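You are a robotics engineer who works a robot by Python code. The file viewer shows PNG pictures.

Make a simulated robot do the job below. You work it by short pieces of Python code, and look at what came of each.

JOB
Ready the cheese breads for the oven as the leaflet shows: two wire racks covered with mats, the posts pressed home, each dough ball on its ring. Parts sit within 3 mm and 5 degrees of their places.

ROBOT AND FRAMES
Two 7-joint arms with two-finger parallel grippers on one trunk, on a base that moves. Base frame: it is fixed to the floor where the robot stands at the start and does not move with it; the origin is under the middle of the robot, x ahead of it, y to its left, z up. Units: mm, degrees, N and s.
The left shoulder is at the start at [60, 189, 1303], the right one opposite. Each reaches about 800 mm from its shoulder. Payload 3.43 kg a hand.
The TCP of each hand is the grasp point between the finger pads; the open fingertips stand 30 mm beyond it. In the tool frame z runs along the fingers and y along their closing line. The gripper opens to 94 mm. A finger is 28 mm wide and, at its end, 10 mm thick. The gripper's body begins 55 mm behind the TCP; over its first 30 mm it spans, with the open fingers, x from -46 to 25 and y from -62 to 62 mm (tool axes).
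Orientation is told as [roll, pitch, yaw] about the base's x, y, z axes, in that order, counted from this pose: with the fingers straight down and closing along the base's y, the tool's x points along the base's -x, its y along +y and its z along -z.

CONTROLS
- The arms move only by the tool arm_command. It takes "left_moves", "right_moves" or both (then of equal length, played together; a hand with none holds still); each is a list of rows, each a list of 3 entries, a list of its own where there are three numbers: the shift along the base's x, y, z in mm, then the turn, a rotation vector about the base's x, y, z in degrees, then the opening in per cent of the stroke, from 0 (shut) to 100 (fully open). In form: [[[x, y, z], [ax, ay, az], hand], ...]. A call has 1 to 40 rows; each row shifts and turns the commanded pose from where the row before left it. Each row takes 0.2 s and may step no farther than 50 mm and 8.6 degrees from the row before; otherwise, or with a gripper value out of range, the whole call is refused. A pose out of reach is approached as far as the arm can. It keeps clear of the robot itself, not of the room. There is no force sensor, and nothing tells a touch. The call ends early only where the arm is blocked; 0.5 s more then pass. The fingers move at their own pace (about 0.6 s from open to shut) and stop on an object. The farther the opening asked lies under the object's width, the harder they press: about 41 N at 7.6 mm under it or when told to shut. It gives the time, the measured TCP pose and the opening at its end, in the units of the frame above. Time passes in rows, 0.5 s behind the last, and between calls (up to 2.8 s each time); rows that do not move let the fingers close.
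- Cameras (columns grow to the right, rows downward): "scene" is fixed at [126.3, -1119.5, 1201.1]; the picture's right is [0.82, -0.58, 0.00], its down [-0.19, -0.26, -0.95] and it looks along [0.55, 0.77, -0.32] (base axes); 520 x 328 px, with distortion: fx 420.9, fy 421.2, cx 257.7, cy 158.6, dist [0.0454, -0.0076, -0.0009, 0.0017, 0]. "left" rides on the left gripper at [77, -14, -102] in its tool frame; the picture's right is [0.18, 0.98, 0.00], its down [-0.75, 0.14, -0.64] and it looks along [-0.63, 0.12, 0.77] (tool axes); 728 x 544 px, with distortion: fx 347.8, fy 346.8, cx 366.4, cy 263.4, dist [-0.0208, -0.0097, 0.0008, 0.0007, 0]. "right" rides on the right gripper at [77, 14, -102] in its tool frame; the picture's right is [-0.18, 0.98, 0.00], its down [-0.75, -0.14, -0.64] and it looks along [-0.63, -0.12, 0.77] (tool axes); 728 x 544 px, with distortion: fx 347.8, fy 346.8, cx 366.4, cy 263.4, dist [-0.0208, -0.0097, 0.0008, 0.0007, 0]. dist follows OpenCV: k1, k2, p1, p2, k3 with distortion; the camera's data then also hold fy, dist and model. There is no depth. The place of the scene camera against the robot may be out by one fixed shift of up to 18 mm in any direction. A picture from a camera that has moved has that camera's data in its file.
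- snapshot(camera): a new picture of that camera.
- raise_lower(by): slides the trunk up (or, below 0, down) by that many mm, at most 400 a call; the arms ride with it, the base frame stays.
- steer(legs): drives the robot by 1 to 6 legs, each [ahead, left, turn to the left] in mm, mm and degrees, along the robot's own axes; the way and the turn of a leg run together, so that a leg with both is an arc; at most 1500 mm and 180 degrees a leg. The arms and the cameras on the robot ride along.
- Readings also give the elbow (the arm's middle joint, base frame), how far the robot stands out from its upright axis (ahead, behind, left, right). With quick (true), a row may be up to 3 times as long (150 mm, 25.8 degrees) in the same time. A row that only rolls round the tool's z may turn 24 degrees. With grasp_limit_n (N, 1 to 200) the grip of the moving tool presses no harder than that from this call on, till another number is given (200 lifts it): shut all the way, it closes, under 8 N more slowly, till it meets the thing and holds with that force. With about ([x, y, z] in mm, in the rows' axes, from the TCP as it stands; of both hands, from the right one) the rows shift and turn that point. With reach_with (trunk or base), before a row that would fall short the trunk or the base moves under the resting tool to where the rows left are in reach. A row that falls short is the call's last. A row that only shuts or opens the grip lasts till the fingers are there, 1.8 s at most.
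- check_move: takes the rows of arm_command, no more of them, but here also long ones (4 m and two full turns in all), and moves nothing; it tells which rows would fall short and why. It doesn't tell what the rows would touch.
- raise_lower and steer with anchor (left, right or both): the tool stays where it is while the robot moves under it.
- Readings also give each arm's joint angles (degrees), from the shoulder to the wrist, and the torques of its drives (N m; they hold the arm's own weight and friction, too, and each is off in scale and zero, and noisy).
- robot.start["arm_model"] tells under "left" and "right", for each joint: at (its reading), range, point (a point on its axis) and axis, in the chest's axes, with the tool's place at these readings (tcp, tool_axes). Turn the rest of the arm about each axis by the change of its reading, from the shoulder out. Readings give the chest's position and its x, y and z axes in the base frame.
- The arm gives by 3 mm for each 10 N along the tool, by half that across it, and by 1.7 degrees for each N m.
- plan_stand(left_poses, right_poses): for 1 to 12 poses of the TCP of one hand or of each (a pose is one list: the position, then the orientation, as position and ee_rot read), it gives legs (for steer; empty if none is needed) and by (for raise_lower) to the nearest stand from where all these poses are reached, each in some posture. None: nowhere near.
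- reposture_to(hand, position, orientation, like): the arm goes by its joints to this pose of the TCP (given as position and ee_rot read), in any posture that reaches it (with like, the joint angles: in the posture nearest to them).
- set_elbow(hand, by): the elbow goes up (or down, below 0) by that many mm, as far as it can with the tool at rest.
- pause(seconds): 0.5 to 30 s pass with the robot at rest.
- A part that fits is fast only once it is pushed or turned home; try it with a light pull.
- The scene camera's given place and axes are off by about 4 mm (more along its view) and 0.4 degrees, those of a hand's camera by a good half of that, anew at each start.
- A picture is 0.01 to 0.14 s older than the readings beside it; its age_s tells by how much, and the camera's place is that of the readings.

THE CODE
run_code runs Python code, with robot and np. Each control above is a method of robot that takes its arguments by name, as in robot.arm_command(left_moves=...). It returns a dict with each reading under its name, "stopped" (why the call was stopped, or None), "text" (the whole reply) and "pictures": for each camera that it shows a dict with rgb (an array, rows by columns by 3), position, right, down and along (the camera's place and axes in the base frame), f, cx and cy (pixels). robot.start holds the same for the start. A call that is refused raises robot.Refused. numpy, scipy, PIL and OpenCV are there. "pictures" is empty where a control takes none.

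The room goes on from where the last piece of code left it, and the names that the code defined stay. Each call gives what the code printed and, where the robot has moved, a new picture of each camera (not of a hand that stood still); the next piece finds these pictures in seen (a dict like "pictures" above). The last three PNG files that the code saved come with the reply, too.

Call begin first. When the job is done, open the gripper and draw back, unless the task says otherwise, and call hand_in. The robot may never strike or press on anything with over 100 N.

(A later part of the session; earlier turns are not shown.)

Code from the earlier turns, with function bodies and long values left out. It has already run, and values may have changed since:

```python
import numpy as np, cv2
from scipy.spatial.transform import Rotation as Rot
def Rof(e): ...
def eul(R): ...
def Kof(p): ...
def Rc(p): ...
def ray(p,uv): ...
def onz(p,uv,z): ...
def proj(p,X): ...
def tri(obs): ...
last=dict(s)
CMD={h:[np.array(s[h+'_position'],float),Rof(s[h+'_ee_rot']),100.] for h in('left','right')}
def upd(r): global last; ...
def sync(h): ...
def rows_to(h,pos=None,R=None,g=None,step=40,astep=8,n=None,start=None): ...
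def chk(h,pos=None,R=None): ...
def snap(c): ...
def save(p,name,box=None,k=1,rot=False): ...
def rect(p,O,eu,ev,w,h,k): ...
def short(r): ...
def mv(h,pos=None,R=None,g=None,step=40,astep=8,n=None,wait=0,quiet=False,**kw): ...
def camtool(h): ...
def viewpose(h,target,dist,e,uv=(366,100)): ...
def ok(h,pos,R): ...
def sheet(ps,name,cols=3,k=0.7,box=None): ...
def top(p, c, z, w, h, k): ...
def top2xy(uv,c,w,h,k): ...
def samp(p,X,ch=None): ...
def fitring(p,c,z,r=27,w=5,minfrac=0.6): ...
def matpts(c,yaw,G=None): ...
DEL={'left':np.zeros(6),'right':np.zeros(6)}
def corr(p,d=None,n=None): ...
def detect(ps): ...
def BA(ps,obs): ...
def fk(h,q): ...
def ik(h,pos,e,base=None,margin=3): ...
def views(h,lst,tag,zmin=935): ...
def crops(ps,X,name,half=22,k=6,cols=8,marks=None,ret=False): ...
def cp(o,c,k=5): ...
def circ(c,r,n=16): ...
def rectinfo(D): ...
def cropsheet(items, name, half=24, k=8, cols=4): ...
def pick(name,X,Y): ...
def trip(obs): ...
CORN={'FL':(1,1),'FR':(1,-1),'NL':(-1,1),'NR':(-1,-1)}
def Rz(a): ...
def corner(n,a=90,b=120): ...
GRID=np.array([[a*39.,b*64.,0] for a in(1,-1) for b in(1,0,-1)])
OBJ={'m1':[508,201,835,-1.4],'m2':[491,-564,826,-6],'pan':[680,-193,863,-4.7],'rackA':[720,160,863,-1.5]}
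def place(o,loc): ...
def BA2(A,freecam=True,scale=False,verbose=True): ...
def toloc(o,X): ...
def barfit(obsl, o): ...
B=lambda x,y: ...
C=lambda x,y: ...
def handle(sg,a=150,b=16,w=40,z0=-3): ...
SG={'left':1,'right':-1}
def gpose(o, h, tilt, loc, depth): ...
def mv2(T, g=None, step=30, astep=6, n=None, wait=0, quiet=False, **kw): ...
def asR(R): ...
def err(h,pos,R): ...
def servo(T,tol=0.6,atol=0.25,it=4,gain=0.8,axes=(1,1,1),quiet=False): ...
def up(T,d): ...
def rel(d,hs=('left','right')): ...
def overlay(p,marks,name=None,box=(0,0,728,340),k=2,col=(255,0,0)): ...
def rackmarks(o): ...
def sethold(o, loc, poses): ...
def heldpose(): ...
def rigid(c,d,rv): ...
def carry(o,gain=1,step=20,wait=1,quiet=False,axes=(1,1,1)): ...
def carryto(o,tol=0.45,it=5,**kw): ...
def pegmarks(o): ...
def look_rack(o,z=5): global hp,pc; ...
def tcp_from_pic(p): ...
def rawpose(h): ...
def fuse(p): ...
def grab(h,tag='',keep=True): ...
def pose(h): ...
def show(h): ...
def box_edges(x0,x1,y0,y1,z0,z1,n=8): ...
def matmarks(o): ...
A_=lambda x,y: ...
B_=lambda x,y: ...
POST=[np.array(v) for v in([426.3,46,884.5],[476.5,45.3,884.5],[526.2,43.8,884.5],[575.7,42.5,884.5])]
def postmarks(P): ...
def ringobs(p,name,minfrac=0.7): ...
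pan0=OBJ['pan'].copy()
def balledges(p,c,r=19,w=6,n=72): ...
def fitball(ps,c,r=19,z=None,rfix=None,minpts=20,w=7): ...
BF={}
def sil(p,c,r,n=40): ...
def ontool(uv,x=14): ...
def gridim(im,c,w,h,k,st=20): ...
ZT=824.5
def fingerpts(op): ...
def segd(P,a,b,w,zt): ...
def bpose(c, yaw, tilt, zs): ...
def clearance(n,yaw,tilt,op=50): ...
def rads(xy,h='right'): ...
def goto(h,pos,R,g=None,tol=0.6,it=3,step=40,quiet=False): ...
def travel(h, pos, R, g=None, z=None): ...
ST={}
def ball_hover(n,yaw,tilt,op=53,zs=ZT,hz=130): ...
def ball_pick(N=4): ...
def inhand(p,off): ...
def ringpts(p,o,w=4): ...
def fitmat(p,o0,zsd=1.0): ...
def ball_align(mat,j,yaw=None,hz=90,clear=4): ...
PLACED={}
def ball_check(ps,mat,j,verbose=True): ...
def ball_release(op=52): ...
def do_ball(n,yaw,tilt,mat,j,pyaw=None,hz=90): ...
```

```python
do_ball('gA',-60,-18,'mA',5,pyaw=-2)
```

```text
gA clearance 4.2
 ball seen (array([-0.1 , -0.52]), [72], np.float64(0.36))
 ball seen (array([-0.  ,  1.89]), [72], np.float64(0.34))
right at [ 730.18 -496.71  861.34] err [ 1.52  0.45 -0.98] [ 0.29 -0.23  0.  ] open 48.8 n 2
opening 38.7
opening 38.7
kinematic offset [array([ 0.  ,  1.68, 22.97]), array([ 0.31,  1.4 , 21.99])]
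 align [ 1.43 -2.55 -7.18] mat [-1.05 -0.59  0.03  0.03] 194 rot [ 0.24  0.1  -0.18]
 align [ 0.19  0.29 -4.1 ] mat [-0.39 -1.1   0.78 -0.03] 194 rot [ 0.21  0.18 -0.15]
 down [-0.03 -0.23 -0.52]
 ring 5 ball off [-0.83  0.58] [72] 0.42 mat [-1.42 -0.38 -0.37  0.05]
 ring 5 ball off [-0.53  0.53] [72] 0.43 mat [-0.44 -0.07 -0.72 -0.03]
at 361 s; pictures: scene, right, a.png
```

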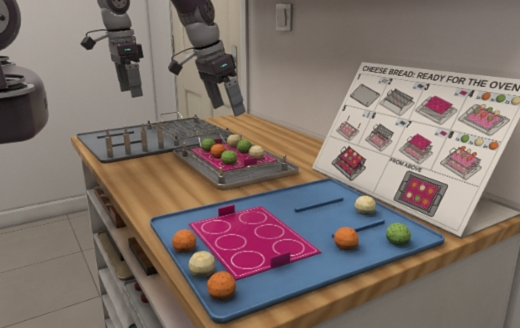

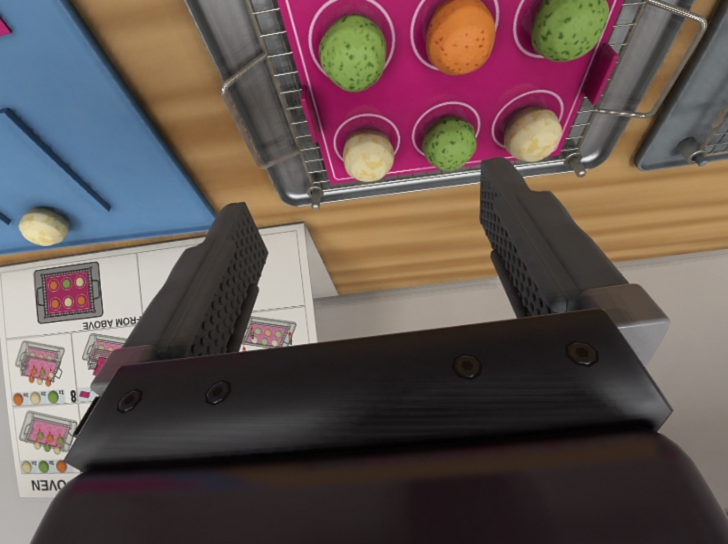

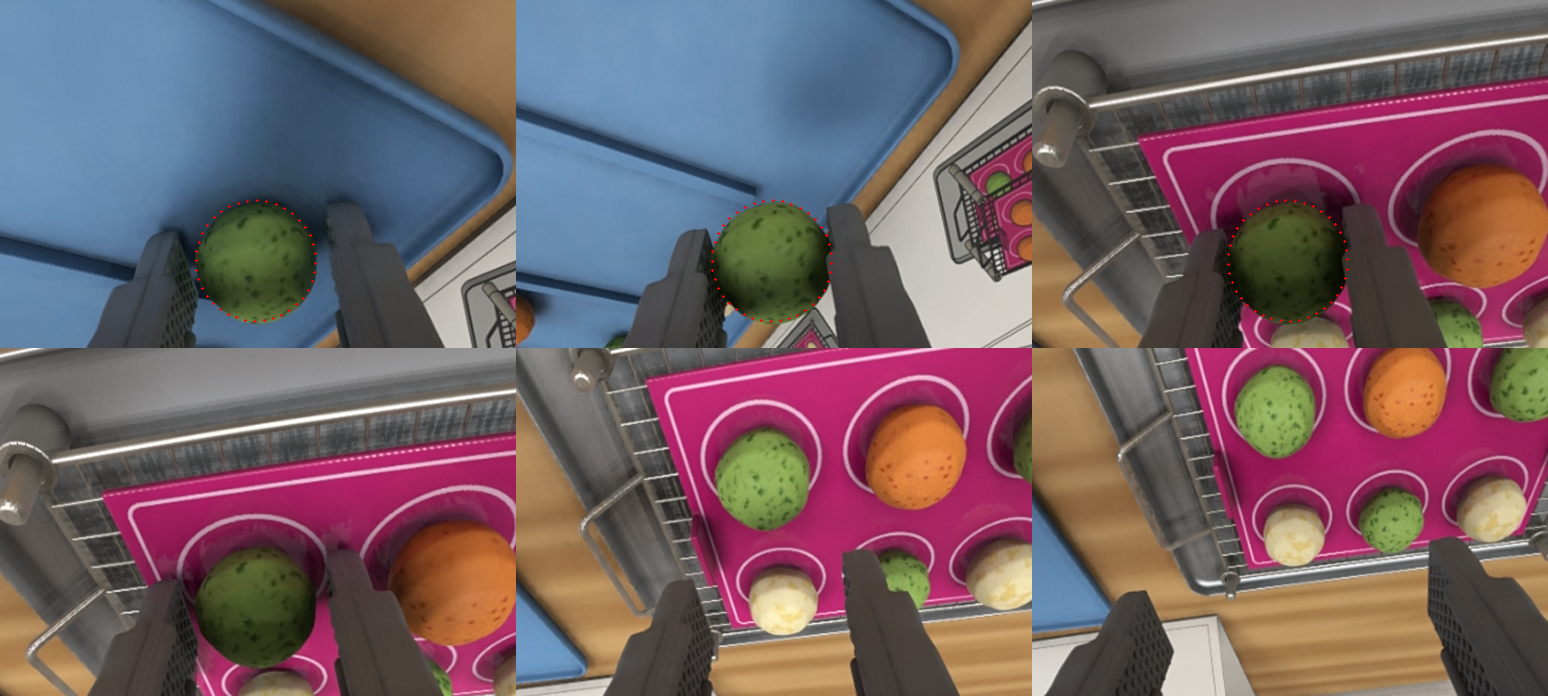

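```python
mA=OBJ['mA']
cv_=views('right',[([0,-8,-5],300,(366,110),[660,-193,860]),([0,-12,-70],290,(366,120),[680,-200,860]),([0,-14,60],290,(366,120),[680,-190,860]),([0,-16,10],280,(366,90),[715,-193,860])],'chk',zmin=960)
def layer_check(ps,mat):
    Q=[]
    for p in ps:
        m,nn,sd=fitmat(p,OBJ[mat],zsd=2)
        if m is None: continue
        # re-express this view so that the mat is at its nominal pose
        q=corr(p); R=Rz(OBJ[mat][3]-m[3]); q2={k:v for k,v in q.items() if k!='h'}
        q2['position']=OBJ[mat][:3]+R@(q['position']-m[:3]); q2['right'],q2['down'],q2['along']=Rc(q)@R.T; q2['h']='none'; Q.append(q2)
    for j,g in enumerate(GRID):
        f=fitball(Q,place(OBJ[mat],g)+[0,0,15],20.1,w=6)
        print(j,PLACED.get((mat,j)),toloc(OBJ[mat],f['c'])-g,round(f['r'],1),f['n'])
    return Q
DEL['none']=np.zeros(6)
Q=layer_check(cv_,'mA')
sheet(cv_,'a.png',cols=2,k=1.05,box=(0,0,728,330))
```

```text
right hand would fall short: row 6, 7, 8, 9 (row 6: joint 6 at its end (1 is at the shoulder); short by 6.0 mm and 6.0 degrees; no clear posture reaches the last pose from here; it does with the base 100.0 mm ahead and 0.0 to the 
skip [0, -12, -70] [ 666.17 -156.94 1029.08]
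0 cA [ 0.38 -0.57 15.94] 19.9 [72, 61, 72]
1 gC [-1.15 -0.14 15.55] 20.2 [72, 72, 72]
2 cB [ 0.57  0.02 15.34] 20.0 [72, 72, 72]
3 gD [-1.04 -0.02 15.61] 20.3 [72, 60]
4 oB [-1.35  0.34 16.  ] 20.1 [72, 72]
5 gA [-0.96  0.8  16.36] 20.1 [72, 37]
at 366 s; pictures: scene, right, a.png
```

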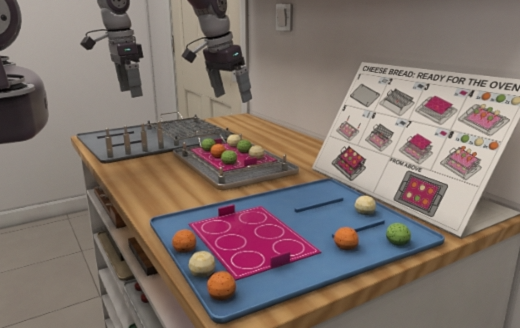

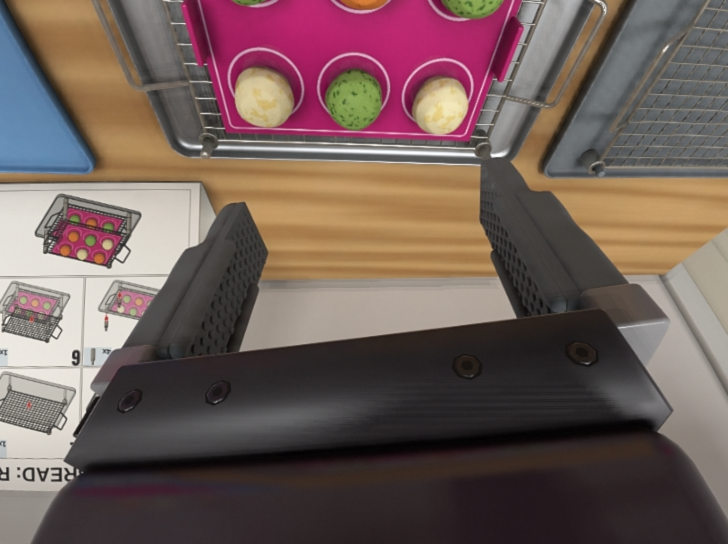

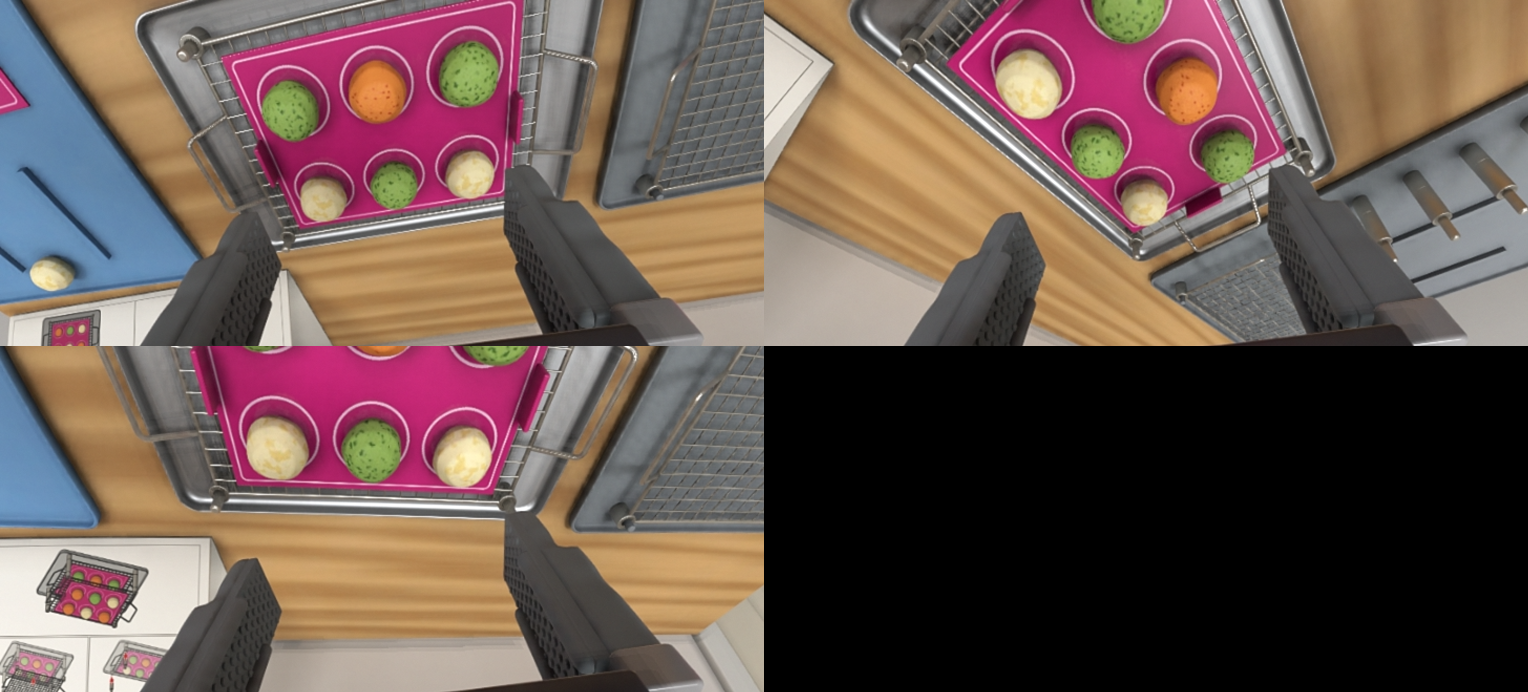

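```python
ZC=15.7
def nudge(mat,j,cur,tilt,yaw,bias=(0.3,0.25)):
    h='right'; o=OBJ[mat]; loc=GRID[j]+[cur[0],cur[1],ZC]; c=place(o,loc)
    pos,R=bpose(c,yaw,tilt,o[2])
    travel(h,pos+[0,0,75],R,g=54)
    mv(h,pos+[0,0,36],wait=1,quiet=True)
    def vis(off):
        p=grab(h,keep=False); m,nn,sd=fitmat(p,o); return p,(o if m is None else m)
    off0=R.T@(c-pos)
    for dz in(36,0):
        for it in range(3):
            p,m=vis(off0); e=place(m,loc)+[0,0,dz]-inhand(p,off0)
            if np.abs(e).max()<0.8: break
            mv(h,CMD[h][0]+e*(1 if it==0 else .7),step=9,wait=1,quiet=True)
    p,m=vis(off0); t,Rt=tcp_from_pic(p); off=Rt.T@(place(m,loc)-t); print(j,'in-hand',off)
    mv(h,g=0,n=1,quiet=True,grasp_limit_n=4); mv(h,n=1,wait=2,quiet=True); print(' opening',last['right_opening'])
    off[1]=0
    mv(h,CMD[h][0]+[0,0,3],n=2,wait=1,quiet=True)
    tl=GRID[j]+[bias[0],bias[1],ZC]
    for it in range(6):
        p,m=vis(off); e=place(m,tl)-inhand(p,off)
        if np.linalg.norm(e[:2])<0.45: break
        if it<5: mv(h,CMD[h][0]+(e+[0,0,3])*0.7,n=1,wait=1,quiet=True)
    print(' e',e)
    mv(h,CMD[h][0]+[0,0,e[2]-0.2],n=2,wait=1,quiet=True)
    mv(h,g=52,n=1,wait=2,quiet=True)
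    mv(h,CMD[h][0]+[0,0,32],step=8,quiet=True); mv(h,CMD[h][0]+[0,0,45],wait=1,quiet=True)
    p=grab(h,'chk'); m,nn,sd=fitmat(p,o); c=place(m,GRID[j])+[0,0,ZC]; f=fitball([p],c,20.1,z=c[2],rfix=20.1,w=6)
    print(' now',toloc(m,f['c'])[:2]-GRID[j][:2]); return p
r_=[nudge('mA',4,(-1.3,0.35),-6,0),nudge('mA',5,(-1.0,0.7),-6,0)]
sheet(r_,'a.png',cols=2,k=1.05,box=(0,0,728,330))
```

```text
4 in-hand [ 0.16 -0.19 18.79]
 opening 40.1
 e [-0.15 -0.25 -3.31]
 now [0.68 1.03]
5 in-hand [ 0.15  0.27 19.17]
 opening 39.0
 e [ 0.16 -0.29 -3.68]
 now [0.09 0.85]
at 393 s; pictures: scene, right, a.png
```

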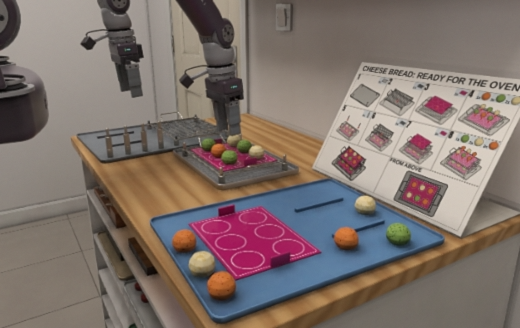

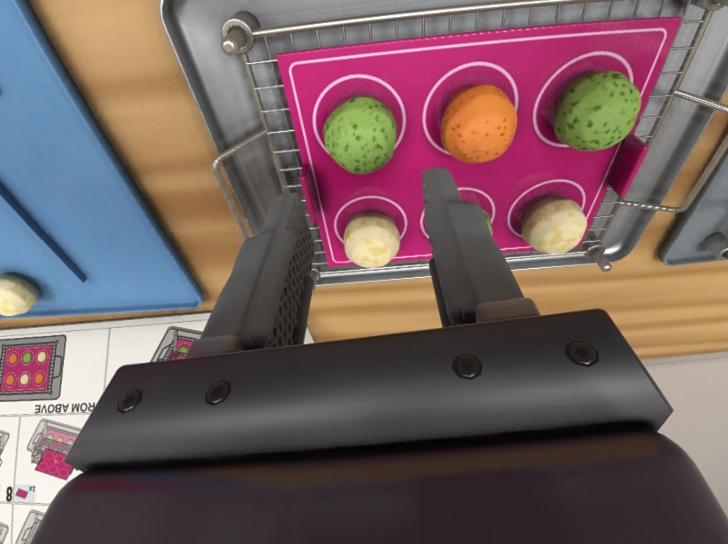

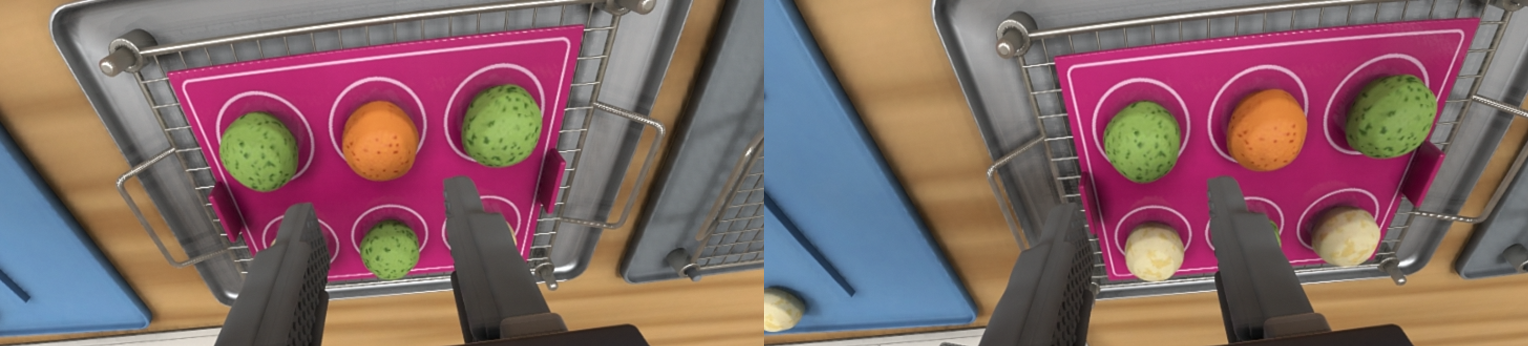

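```python
r_=[nudge('mA',3,(-1.0,0),-7,0,bias=(0.3,0)),nudge('mA',1,(-1.15,-0.1),-12,10,bias=(0.3,0))]
CMD['right'][2]=100.
mv('right',CMD['right'][0]+[0,0,30],quiet=True)
cv_=views('right',[([0,-8,-5],300,(366,110),[660,-193,860]),([0,-14,-45],280,(366,120),[670,-215,860]),([0,-14,60],290,(366,130),[660,-210,860])],'chk',zmin=960)
Q=layer_check(cv_,'mA')
for h,nm in(('left','NL'),('left','FL'),('right','NR'),('right','FR'),('left','NR'),('left','FR')):
    c=place(pan0,corner(nm)); D,a=rads(c,h)
    print(h,nm,round(D),round(a),[(t,[ik(h,[c[0],c[1],z],[0,t,a])[0] for z in(900,960)]) for t in(-5,-10,-15,-20)])
for h in SG:
  for i,P in enumerate(POST):
    D,a=rads(P,h); print(h,i,round(D),round(a),[(t,[ik(h,P+[0,0,z],[0,t,a])[0] for z in(0,100)]) for t in(-5,-15)])
```

```text
3 in-hand [-0.29 -0.2  19.26]
 opening 40.0
 e [ 0.07  0.13 -3.07]
 now [0.09 1.08]
1 in-hand [ 0.59 -0.16 19.65]
 opening 39.4
 e [-0.1   0.06 -3.29]
 now [0.85 1.09]
0 cA [ 0.87 -0.37 15.43] 19.9 [72, 72, 55]
1 gC [ 0.93  1.11 15.36] 20.1 [70, 72, 72]
2 cB [ 0.57 -0.04 15.58] 20.0 [72, 72, 72]
3 gD [ 0.13  0.98 15.32] 20.3 [72, 23, 56]
4 oB [ 0.6   1.05 15.51] 20.1 [72, 72, 72]
5 gA [ 0.25  1.   15.34] 20.3 [72, 72, 72]
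left NL 438 -7 [(-5, [0.0, 0.0]), (-10, [0.0, 0.0]), (-15, [0.0, 0.0]), (-20, [0.0, 0.0])]
left FL 618 -6 [(-5, [22.2, 25.8]), (-10, [4.2, 6.7]), (-15, [0.0, 0.0]), (-20, [0.0, 0.0])]
right NR 442 11 [(-5, [0.0, 0.0]), (-10, [0.0, 0.0]), (-15, [0.0, 0.0]), (-20, [0.0, 0.0])]
right FR 617 7 [(-5, [21.4, 25.0]), (-10, [3.4, 5.8]), (-15, [0.0, 0.0]), (-20, [0.0, 0.0])]
left NR 508 -35 [(-5, [0.0, 0.0]), (-10, [0.0, 0.0]), (-15, [0.0, 0.0]), (-20, [0.0, 0.0])]
left FR 669 -27 [(-5, [59.0, 59.7]), (-10, [42.5, 41.7]), (-15, [27.3, 24.4]), (-20, [13.8, 8.1])]
left 0 267 13 [(-5, [0.0, 0.0]), (-15, [0.0, 0.0])]
left 1 316 11 [(-5, [0.0, 0.0]), (-15, [0.0, 0.0])]
left 2 364 9 [(-5, [0.0, 0.0]), (-15, [0.0, 0.0])]
left 3 413 8 [(-5, [0.0, 0.0]), (-15, [0.0, 0.0])]
right 0 518 57 [(-5, [0.0, 0.0]), (-15, [0.0, 0.0])]
right 1 546 53 [(-5, [0.0, 0.0]), (-15, [0.0, 0.0])]
right 2 576 49 [(-5, [0.0, 3.4]), (-15, [0.0, 0.0])]
right 3 609 45 [(-5, [15.0, 22.5]), (-15, [0.0, 0.0])]
at 426 s; pictures: scene, right
```

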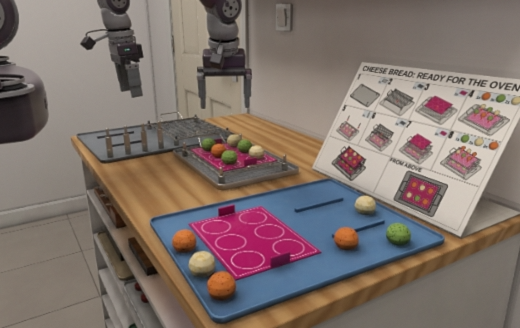

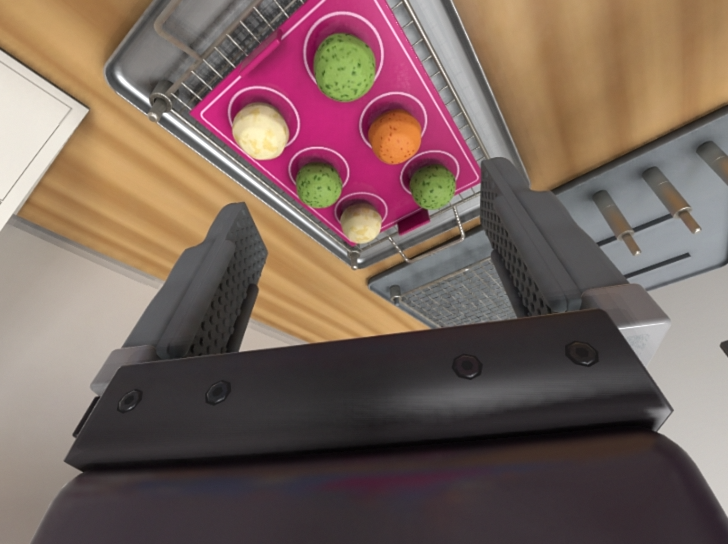

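```python
mv('right',[540,-430,1020],[0,-8,-5],quiet=True)
PEGM={n:toloc(OBJ['mA'],place(OBJ['pan'],corner(n))) for n in CORN}; print(PEGM)
def postmarks(P): return [circ(P,8),circ(P+[0,0,21.5],4),P+[0,0,23.5],circ(P-[0,0,60],8)]
def post_hover(h,i,yaw,tilt):
    P=POST[i]; R=Rz(yaw)@Rof([0,tilt,0]); pos=P-[0,0,14]-R[:,2]*12
    travel(h,pos+[0,0,115],R,g=34)
    p1=grab(h,'post')
    goto(h,pos+[0,0,66],R,tol=0.8,it=2); p2=grab(h,'post')
    ST.update(h=h,i=i,R=R,pos=pos,tilt=tilt,P=P.copy())
    cropsheet([(p,P-[0,0,15],postmarks(P)) for p in(p1,p2)],'a.png',half=64,k=6)
    return p1,p2
pv=post_hover('left',3,-3,0)
```

```text
{'FL': array([ 90.44, 120.64,  17.1 ]), 'FR': array([  90.81, -119.36,   17.1 ]), 'NL': array([-89.56, 120.36,  17.1 ]), 'NR': array([ -89.19, -119.64,   17.1 ])}
left at [575.34  42.78 947.93] err [ 0.36 -0.28  0.57] [-0.03  0.01 -0.19] open 31.7 n 1
at 433 s; pictures: scene, right, left, a.png
```

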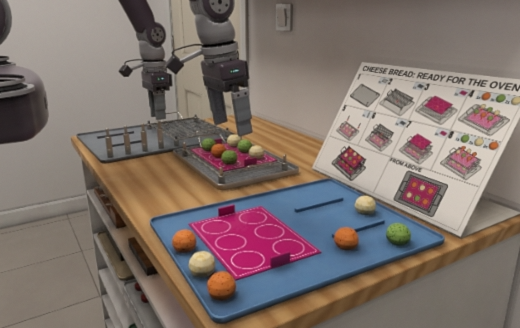

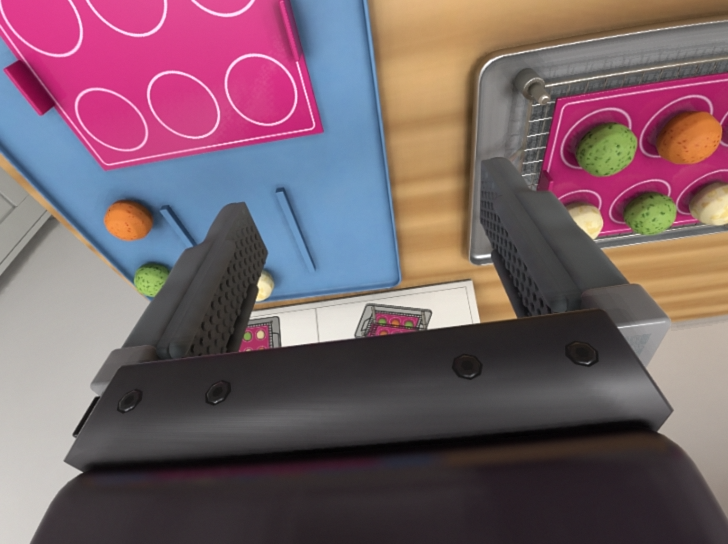

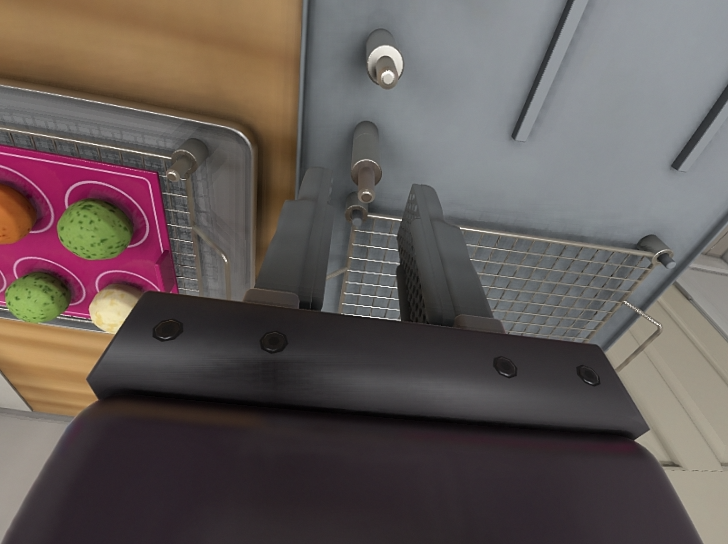

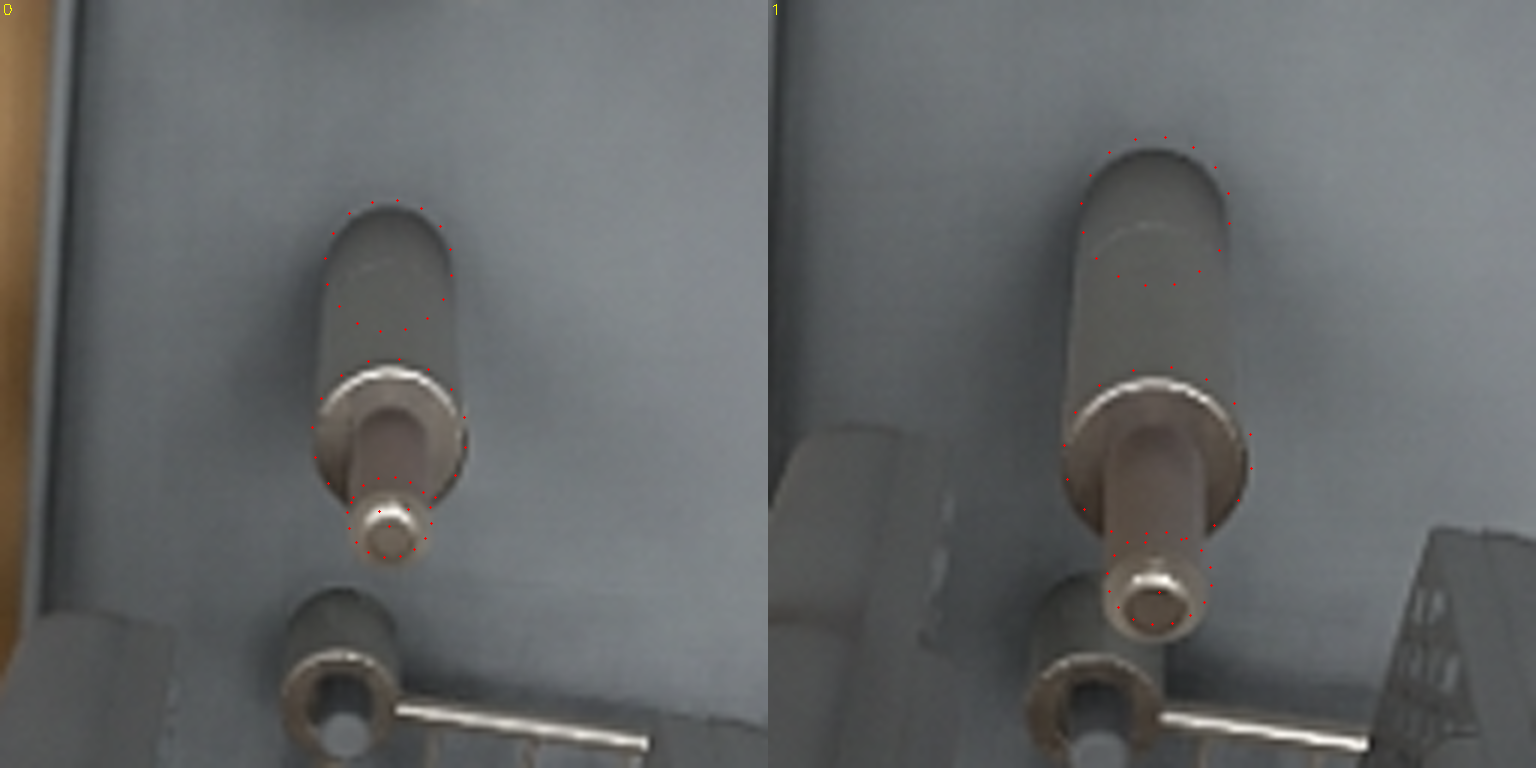

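```python
def post_pick(dP=(0,0,0)):
    h=ST['h']; P=ST['P']+dP; pos=ST['pos']+dP; R=ST['R']; ST['P']=P
    mv(h,CMD[h][0]+dP,n=1,quiet=True)
    mv(h,CMD[h][0]-[0,0,65],step=12,wait=1,quiet=True); servo({h:(pos,R)},tol=0.6,atol=0.35,it=4,gain=0.7)
    p0=grab(h,'pre')
    mv(h,g=0,n=1,quiet=True,grasp_limit_n=10); mv(h,n=1,wait=1,quiet=True)
    mv(h,n=1,wait=2,quiet=True,grasp_limit_n=200)
    p1=grab(h,'closed'); print('opening',last[h+'_opening'])
    mv(h,CMD[h][0]+[0,0,10],step=4,wait=1,quiet=True); print('rise',pose(h)[0]-fuse(p1)[0])
    mv(h,CMD[h][0]+[0,0,30],step=8,quiet=True)
    mv(h,CMD[h][0]+[0,0,65],step=20,wait=1,quiet=True)
    p2=grab(h,'held'); print('opening',last[h+'_opening'])
    offs=[fuse(p)[1].T@(P-fuse(p)[0]) for p in(p0,p1)]; print(offs)
    ST.update(off=np.mean(offs,0)*[1,0,1],ax=fuse(p1)[1].T@[0,0,1.],p0=p0,p1=p1,p2=p2)
    return p0,p1,p2
def heldpost(p,off=None,ax=None):
    t,R=tcp_from_pic(p); return t+R@(ST['off'] if off is None else off), R@(ST['ax'] if ax is None else ax)
def circ3(c,a,r,n=20):
    u=np.cross(a,[0,1,0]);u/=np.linalg.norm(u);v=np.cross(a,u);t=np.linspace(0,2*np.pi,n,endpoint=False)[:,None]
    return c+r*(np.cos(t)*u+np.sin(t)*v)
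def heldmarks(p):
    c,a=heldpost(p); return [circ3(c,a,8),circ3(c-60*a,a,8),circ3(c+21.5*a,a,4),circ3(c-40*a,a,8)]
pp=post_pick([1.1,-0.1,0])
cropsheet([(p,heldpost(p)[0]-[0,0,25],heldmarks(p)) for p in pp],'a.png',half=100,k=2.6,cols=3)
```

```text
left at [578.42  41.66 881.9 ] err [-1.62  0.74  0.6 ] [ 0.02 -0.17 -0.27] open 31.7 n 3
opening 14.9
rise [ 1.44 -0.61  9.22]
opening 14.9
[array([ 1.66,  0.66, -2.6 ]), array([ 0.02, -0.06, -1.62])]
at 443 s; pictures: scene, left, a.png
```

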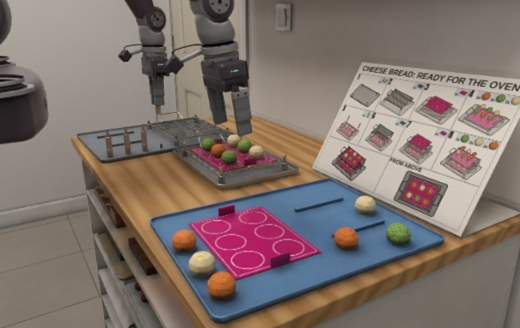

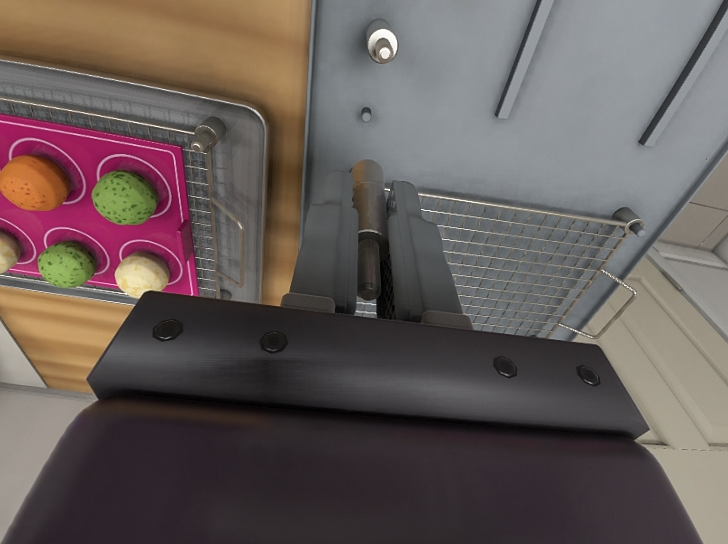

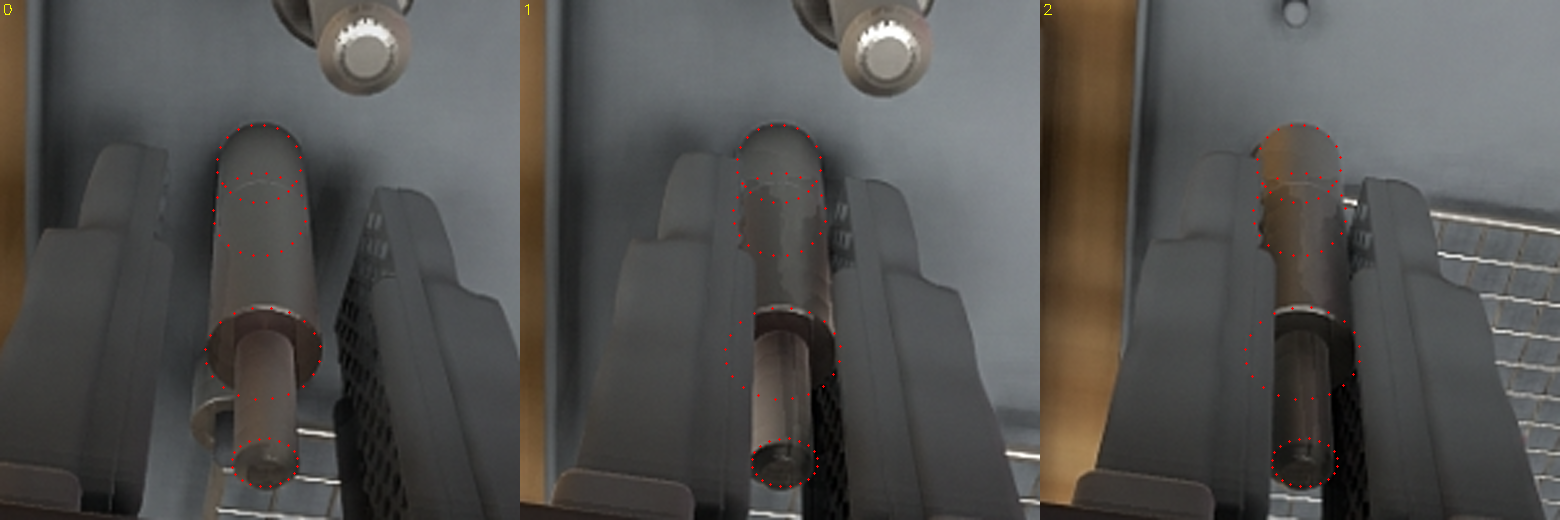

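```python
def pegvis(p,nm):
    m,nn,sd=fitmat(p,OBJ['mA'],zsd=0.7)
    if m is None: print('no rings',nn); m=OBJ['mA']
    return place(m,PEGM[nm])+ST.get('dpeg',0),nn,m
def post_err(nm,gap,keep=False):
    p=grab(ST['h'],'pal',keep=keep); T,nn,m=pegvis(p,nm); c,a=heldpost(p)
    return T+[0,0,gap]-(c-60*a),a,p,T,nn
def pegm(T): return [T,circ(T-[0,0,2],3.9),circ(T-[0,0,20],8,24)]
def post_carry(nm,yaw):
    h=ST['h']; ST['dpeg']=np.zeros(3); T=place(OBJ['mA'],PEGM[nm]); R=Rz(yaw)@Rof([0,ST['tilt'],0])
    a=R@ST['ax']; R=Rot.from_rotvec(np.cross(a,[0,0,1])).as_matrix()@R
    pos=T+[0,0,60]-R@ST['off']; ST.update(nm=nm,R2=R)
    zt=max(CMD[h][0][2],pos[2]+55)
    travel(h,[*pos[:2],zt],R)
    goto(h,pos+[0,0,32],R,tol=0.8,it=3,step=20)
    e,a,p,T,nn=post_err(nm,32); print('e',e,'axis',np.degrees(a[:2]),'rings',nn,'peg',T)
    cropsheet([(p,T+[0,0,5],heldmarks(p)+pegm(T))],'a.png',half=56,k=9); return p
p=post_carry('NL',-5)
```

```text
left at [602.46 -65.2  956.07] err [-0.36 -0.91 -1.05] [ 0.11  0.04 -0.1 ] open 14.9 n 2
e [ 1.28 -2.22 -1.13] axis [-0.05  0.09] rings 251 peg [603.12 -67.34 865.24]
at 447 s; pictures: scene, left, a.png
```

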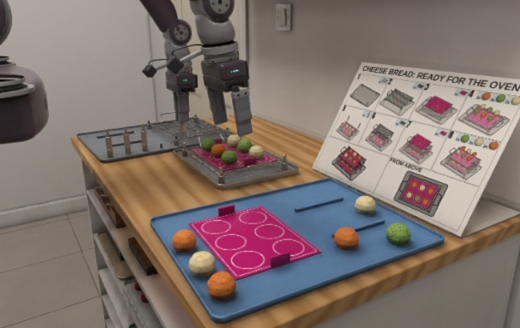

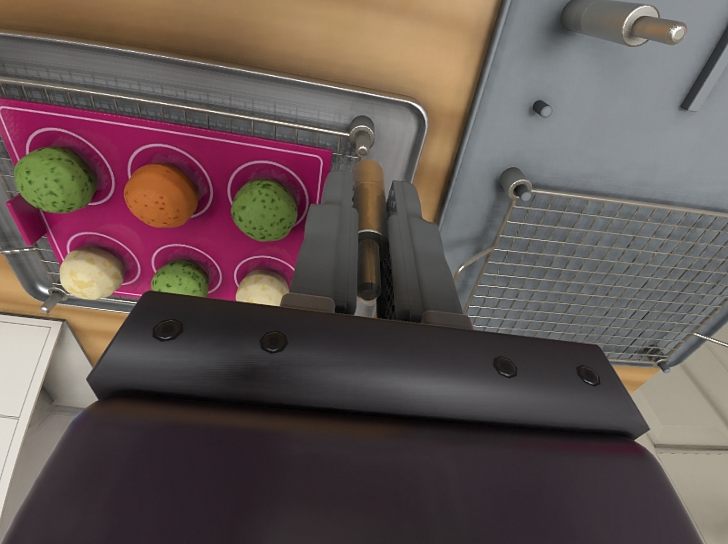

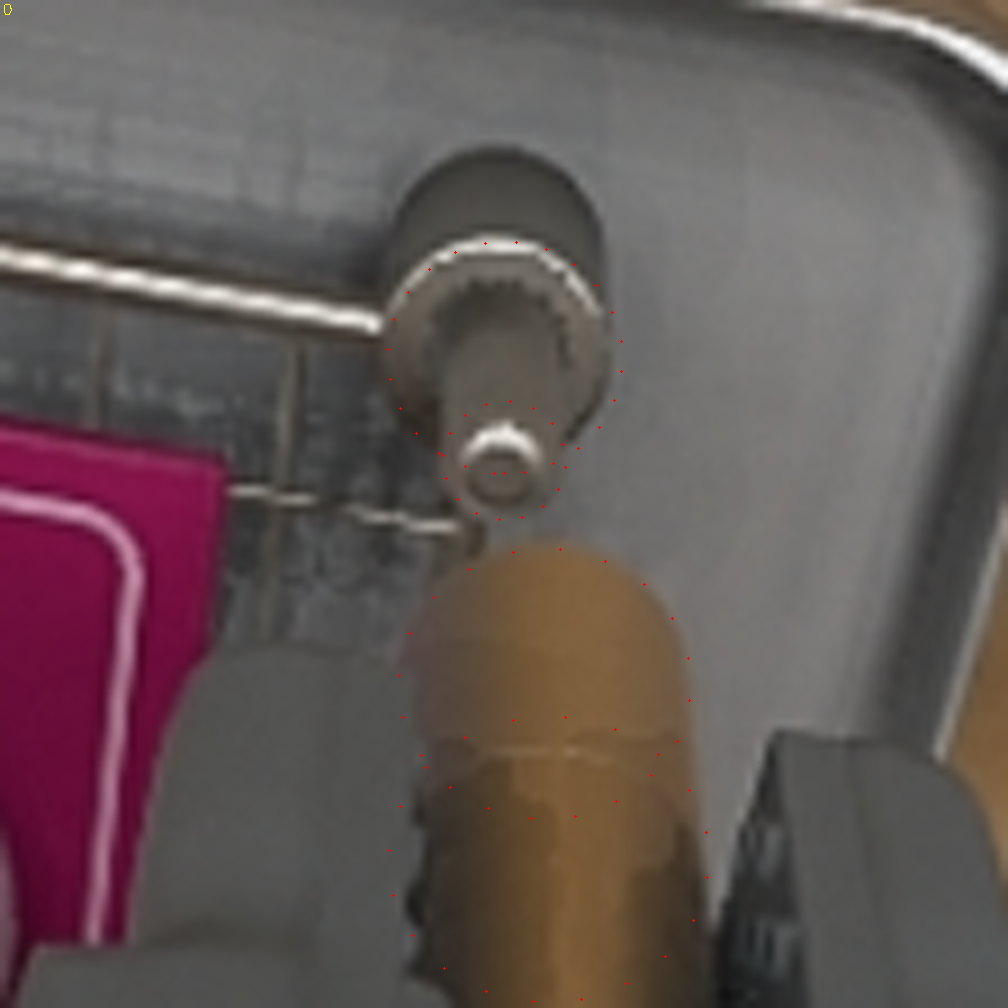

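```python
def post_align(gap=3,tol=0.4):
    h=ST['h']
    for it in range(8):
        e,a,p,T,nn=post_err(ST['nm'],gap); print(' e',e,np.degrees(a[:2]))
        if np.linalg.norm(e[:2])<tol and abs(e[2])<1.5: break
        g=1 if it==0 else 0.7
        Q=Rot.from_rotvec(np.cross(a,[0,0,1])*0.7*(np.linalg.norm(a[:2])>0.005)).as_matrix()
        if it<7: mv(h,CMD[h][0]+e*g,Q@CMD[h][1],step=10,wait=1,quiet=True)
    return e
def post_down(steps,stop=3.0):
    h=ST['h']; e,a,p,T,nn=post_err(ST['nm'],-20); z0=e[2]; tot=0
    for d in steps:
        mv(h,CMD[h][0]-[0,0,d],step=3,wait=1,quiet=True); tot+=d
        e,a,p,T,nn=post_err(ST['nm'],-20); lag=tot-(e[2]-z0)
        print(f' cmd {tot:.1f} to go {-e[2]:.1f} lag {lag:.1f} xy',e[:2],np.degrees(a[:2]),last[h+'_joint torques'][:4])
        if lag>stop: break
    cropsheet([(p,T+[0,0,5],heldmarks(p)+pegm(T))],'a.png',half=90,k=5); return p
ST['dpeg']=np.array([0.25,-0.25,0])
e=post_align()
if np.linalg.norm(e[:2])<0.8: p=post_down([4,3,3,3,3,3,2,2])
```

```text
e [  1.53  -2.47 -30.14] [-0.05  0.09]
 e [-0.95  0.25  0.93] [0.  0.2]
 e [ 0.13  0.01 -0.62] [0.01 0.09]
 cmd 4.0 to go 19.0 lag -0.6 xy [0.37 0.03] [-0.02  0.2 ] [0.18, -17.87, -12.79, -4.49]
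 cmd 7.0 to go 16.7 lag 0.1 xy [-0.37 -0.04] [0.14 0.03] [0.17, -18.13, -12.96, -4.85]
 cmd 10.0 to go 13.0 lag -0.6 xy [-0.23  0.19] [-0.03  0.1 ] [-0.11, -17.42, -12.63, -4.7]
 cmd 13.0 to go 10.5 lag -0.1 xy [0.21 0.08] [-0.07 -0.11] [-0.03, -16.74, -12.68, -4.41]
 cmd 16.0 to go 7.0 lag -0.6 xy [-0.05  0.05] [-0.04  0.06] [-0.28, -17.37, -11.8, -3.69]
 cmd 19.0 to go 4.2 lag -0.5 xy [ 0.01 -0.03] [-0.1   0.03] [-0.21, -16.75, -12.15, -3.99]
 cmd 21.0 to go 2.5 lag -0.1 xy [ 0.11 -0.1 ] [-0.07 -0.01] [-0.32, -16.38, -11.81, -3.9]
 cmd 23.0 to go 0.2 lag -0.5 xy [-0.02  0.03] [-0.15  0.03] [-0.35, -16.67, -11.55, -3.71]
at 453 s; pictures: scene, left, a.png
```

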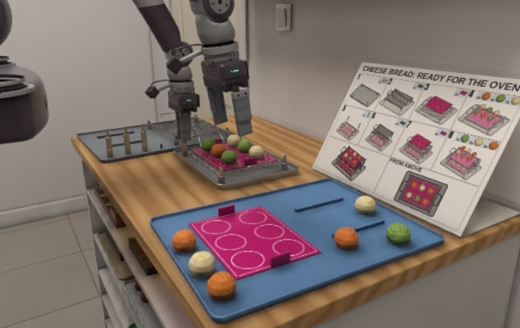

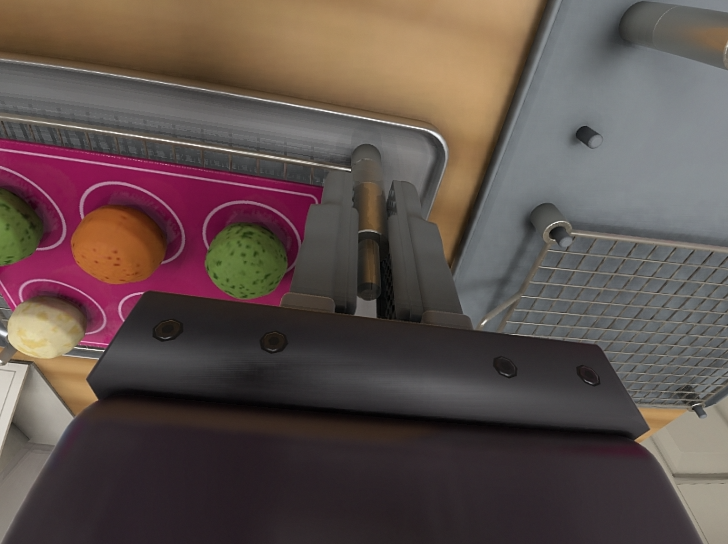

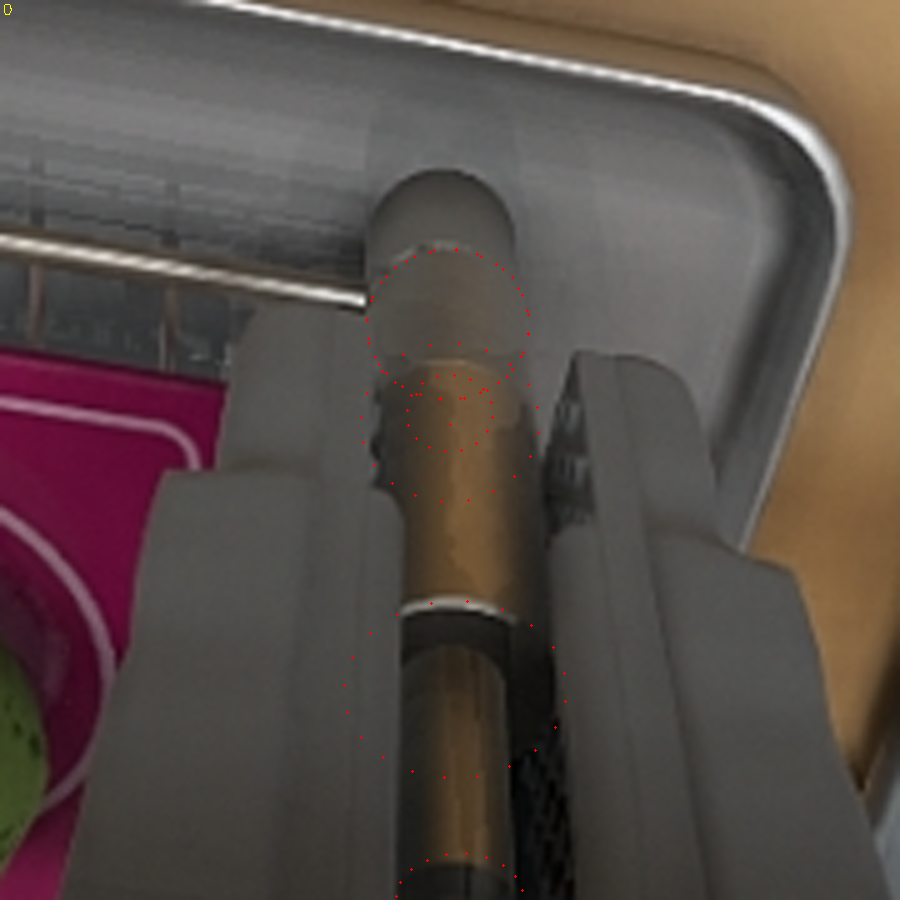

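```python
p=post_down([1.5,1.5,1.5,1.5,1.5,1.5,1.5],stop=8.5)
```

```text
cmd 1.5 to go -0.2 lag 1.1 xy [0.01 0.05] [-0.19  0.03] [-0.4, -15.79, -10.91, -3.38]
 cmd 3.0 to go -0.1 lag 2.8 xy [-0.23 -0.29] [-0.15  0.14] [-1.26, -13.22, -8.83, -2.89]
 cmd 4.5 to go -0.1 lag 4.3 xy [-0.24 -0.31] [-0.16  0.15] [-0.75, -12.0, -8.8, -2.73]
 cmd 6.0 to go -0.1 lag 5.8 xy [-0.24 -0.31] [-0.15  0.14] [-0.82, -9.87, -7.19, -2.26]
 cmd 7.5 to go -0.1 lag 7.3 xy [-0.24 -0.3 ] [-0.12  0.14] [-1.07, -10.0, -6.14, -1.66]
 cmd 9.0 to go -0.1 lag 8.8 xy [-0.24 -0.31] [-0.15  0.13] [-1.14, -7.08, -4.84, -1.59]
at 457 s; pictures: scene, a.png
```

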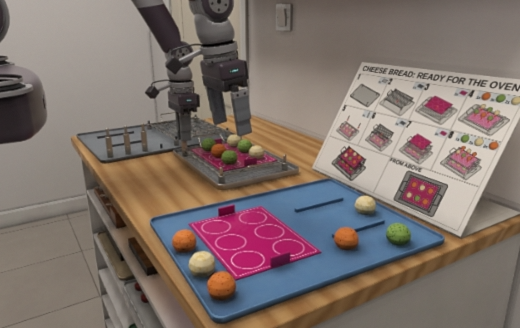

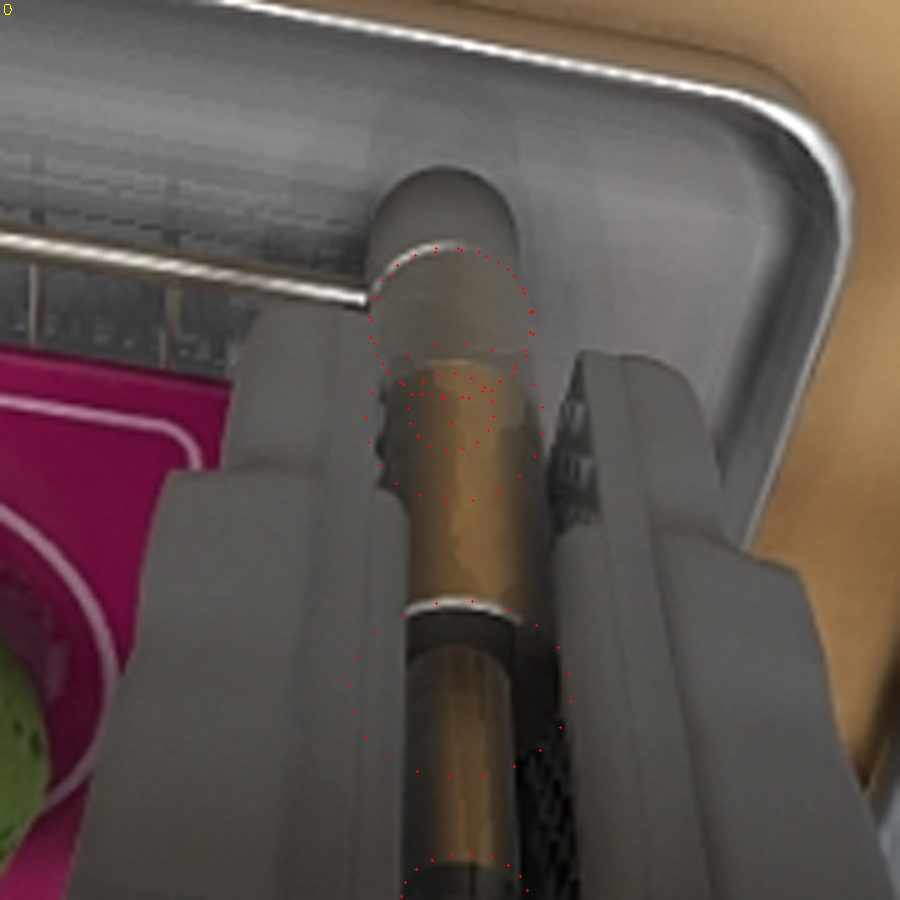

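```python
def post_up(steps):
    h=ST['h']; tot=0
    for d in steps:
        mv(h,CMD[h][0]+[0,0,d],step=3,wait=1,quiet=True); tot+=d
        e,a,p,T,nn=post_err(ST['nm'],-20)
        print(f' up {tot:.1f} height {-e[2]:.1f} xy',e[:2],last[h+'_joint torques'][:4])
    cropsheet([(p,T+[0,0,5],heldmarks(p)+pegm(T))],'a.png',half=90,k=5); return p
p=post_up([6,2.5,1,1,1])
```

```text
up 6.0 height -0.1 xy [-0.24 -0.31] [-0.7, -14.12, -9.38, -3.04]
 up 8.5 height -0.1 xy [-0.24 -0.32] [-0.52, -16.28, -10.88, -3.28]
 up 9.5 height -0.1 xy [-0.24 -0.32] [-0.86, -16.77, -12.79, -4.79]
 up 10.5 height -0.1 xy [-0.23 -0.32] [-0.29, -20.01, -13.91, -4.35]
 up 11.5 height -0.1 xy [-0.24 -0.33] [-0.12, -19.84, -14.89, -5.3]
at 459 s; pictures: scene, a.png
```

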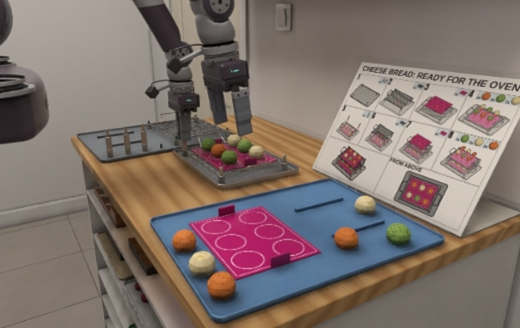

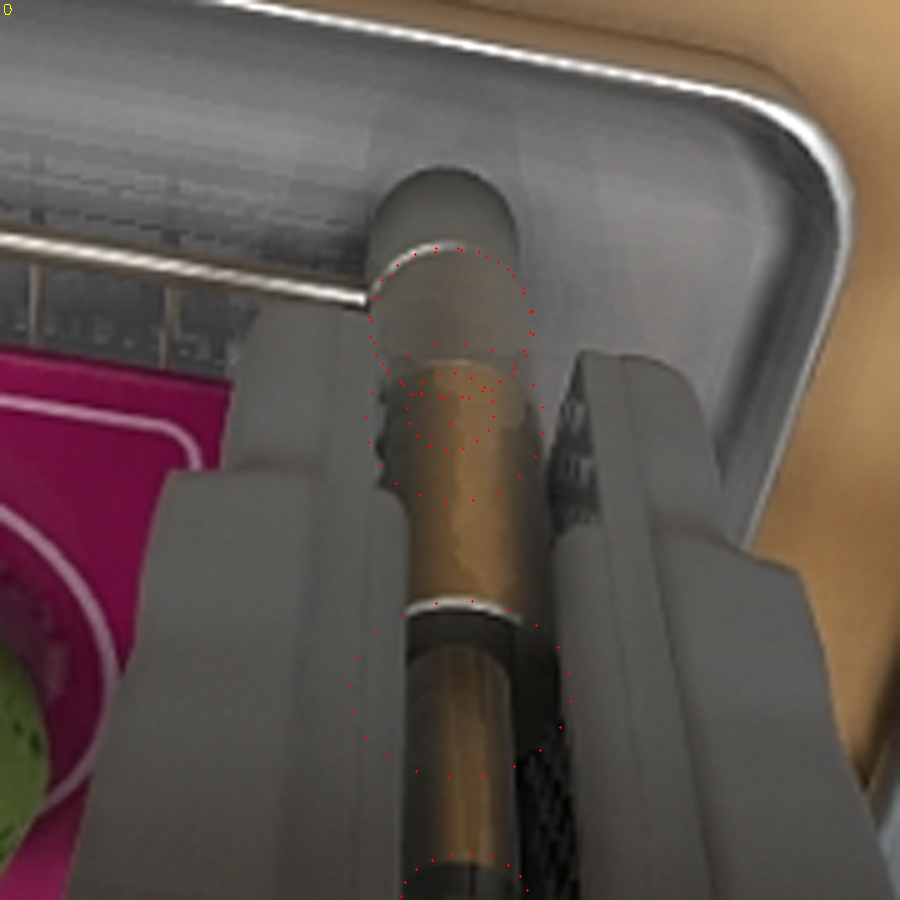

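```python
def post_release(back):
    h=ST['h']
    mv(h,CMD[h][0]-[0,0,back],n=1,wait=1,quiet=True)
    mv(h,g=34,n=1,wait=2,quiet=True)
    mv(h,CMD[h][0]+[0,0,62],step=10,quiet=True); mv(h,CMD[h][0]+[0,0,35],wait=1,quiet=True)
    p=grab(h,'postdone'); T,nn,m=pegvis(p,ST['nm']); S=T+[0,0,40]
    cropsheet([(p,T+[0,0,15],postmarks(S))],'b.png',half=64,k=6); return p
p=post_release(2.6)
pv=post_hover('left',2,-3,-15)
```

```text
left at [523.47  45.02 947.75] err [-0.38 -1.06  0.34] [-0.06  0.22  0.01] open 32.2 n 1
at 467 s; pictures: scene, left, b.png, a.png
```

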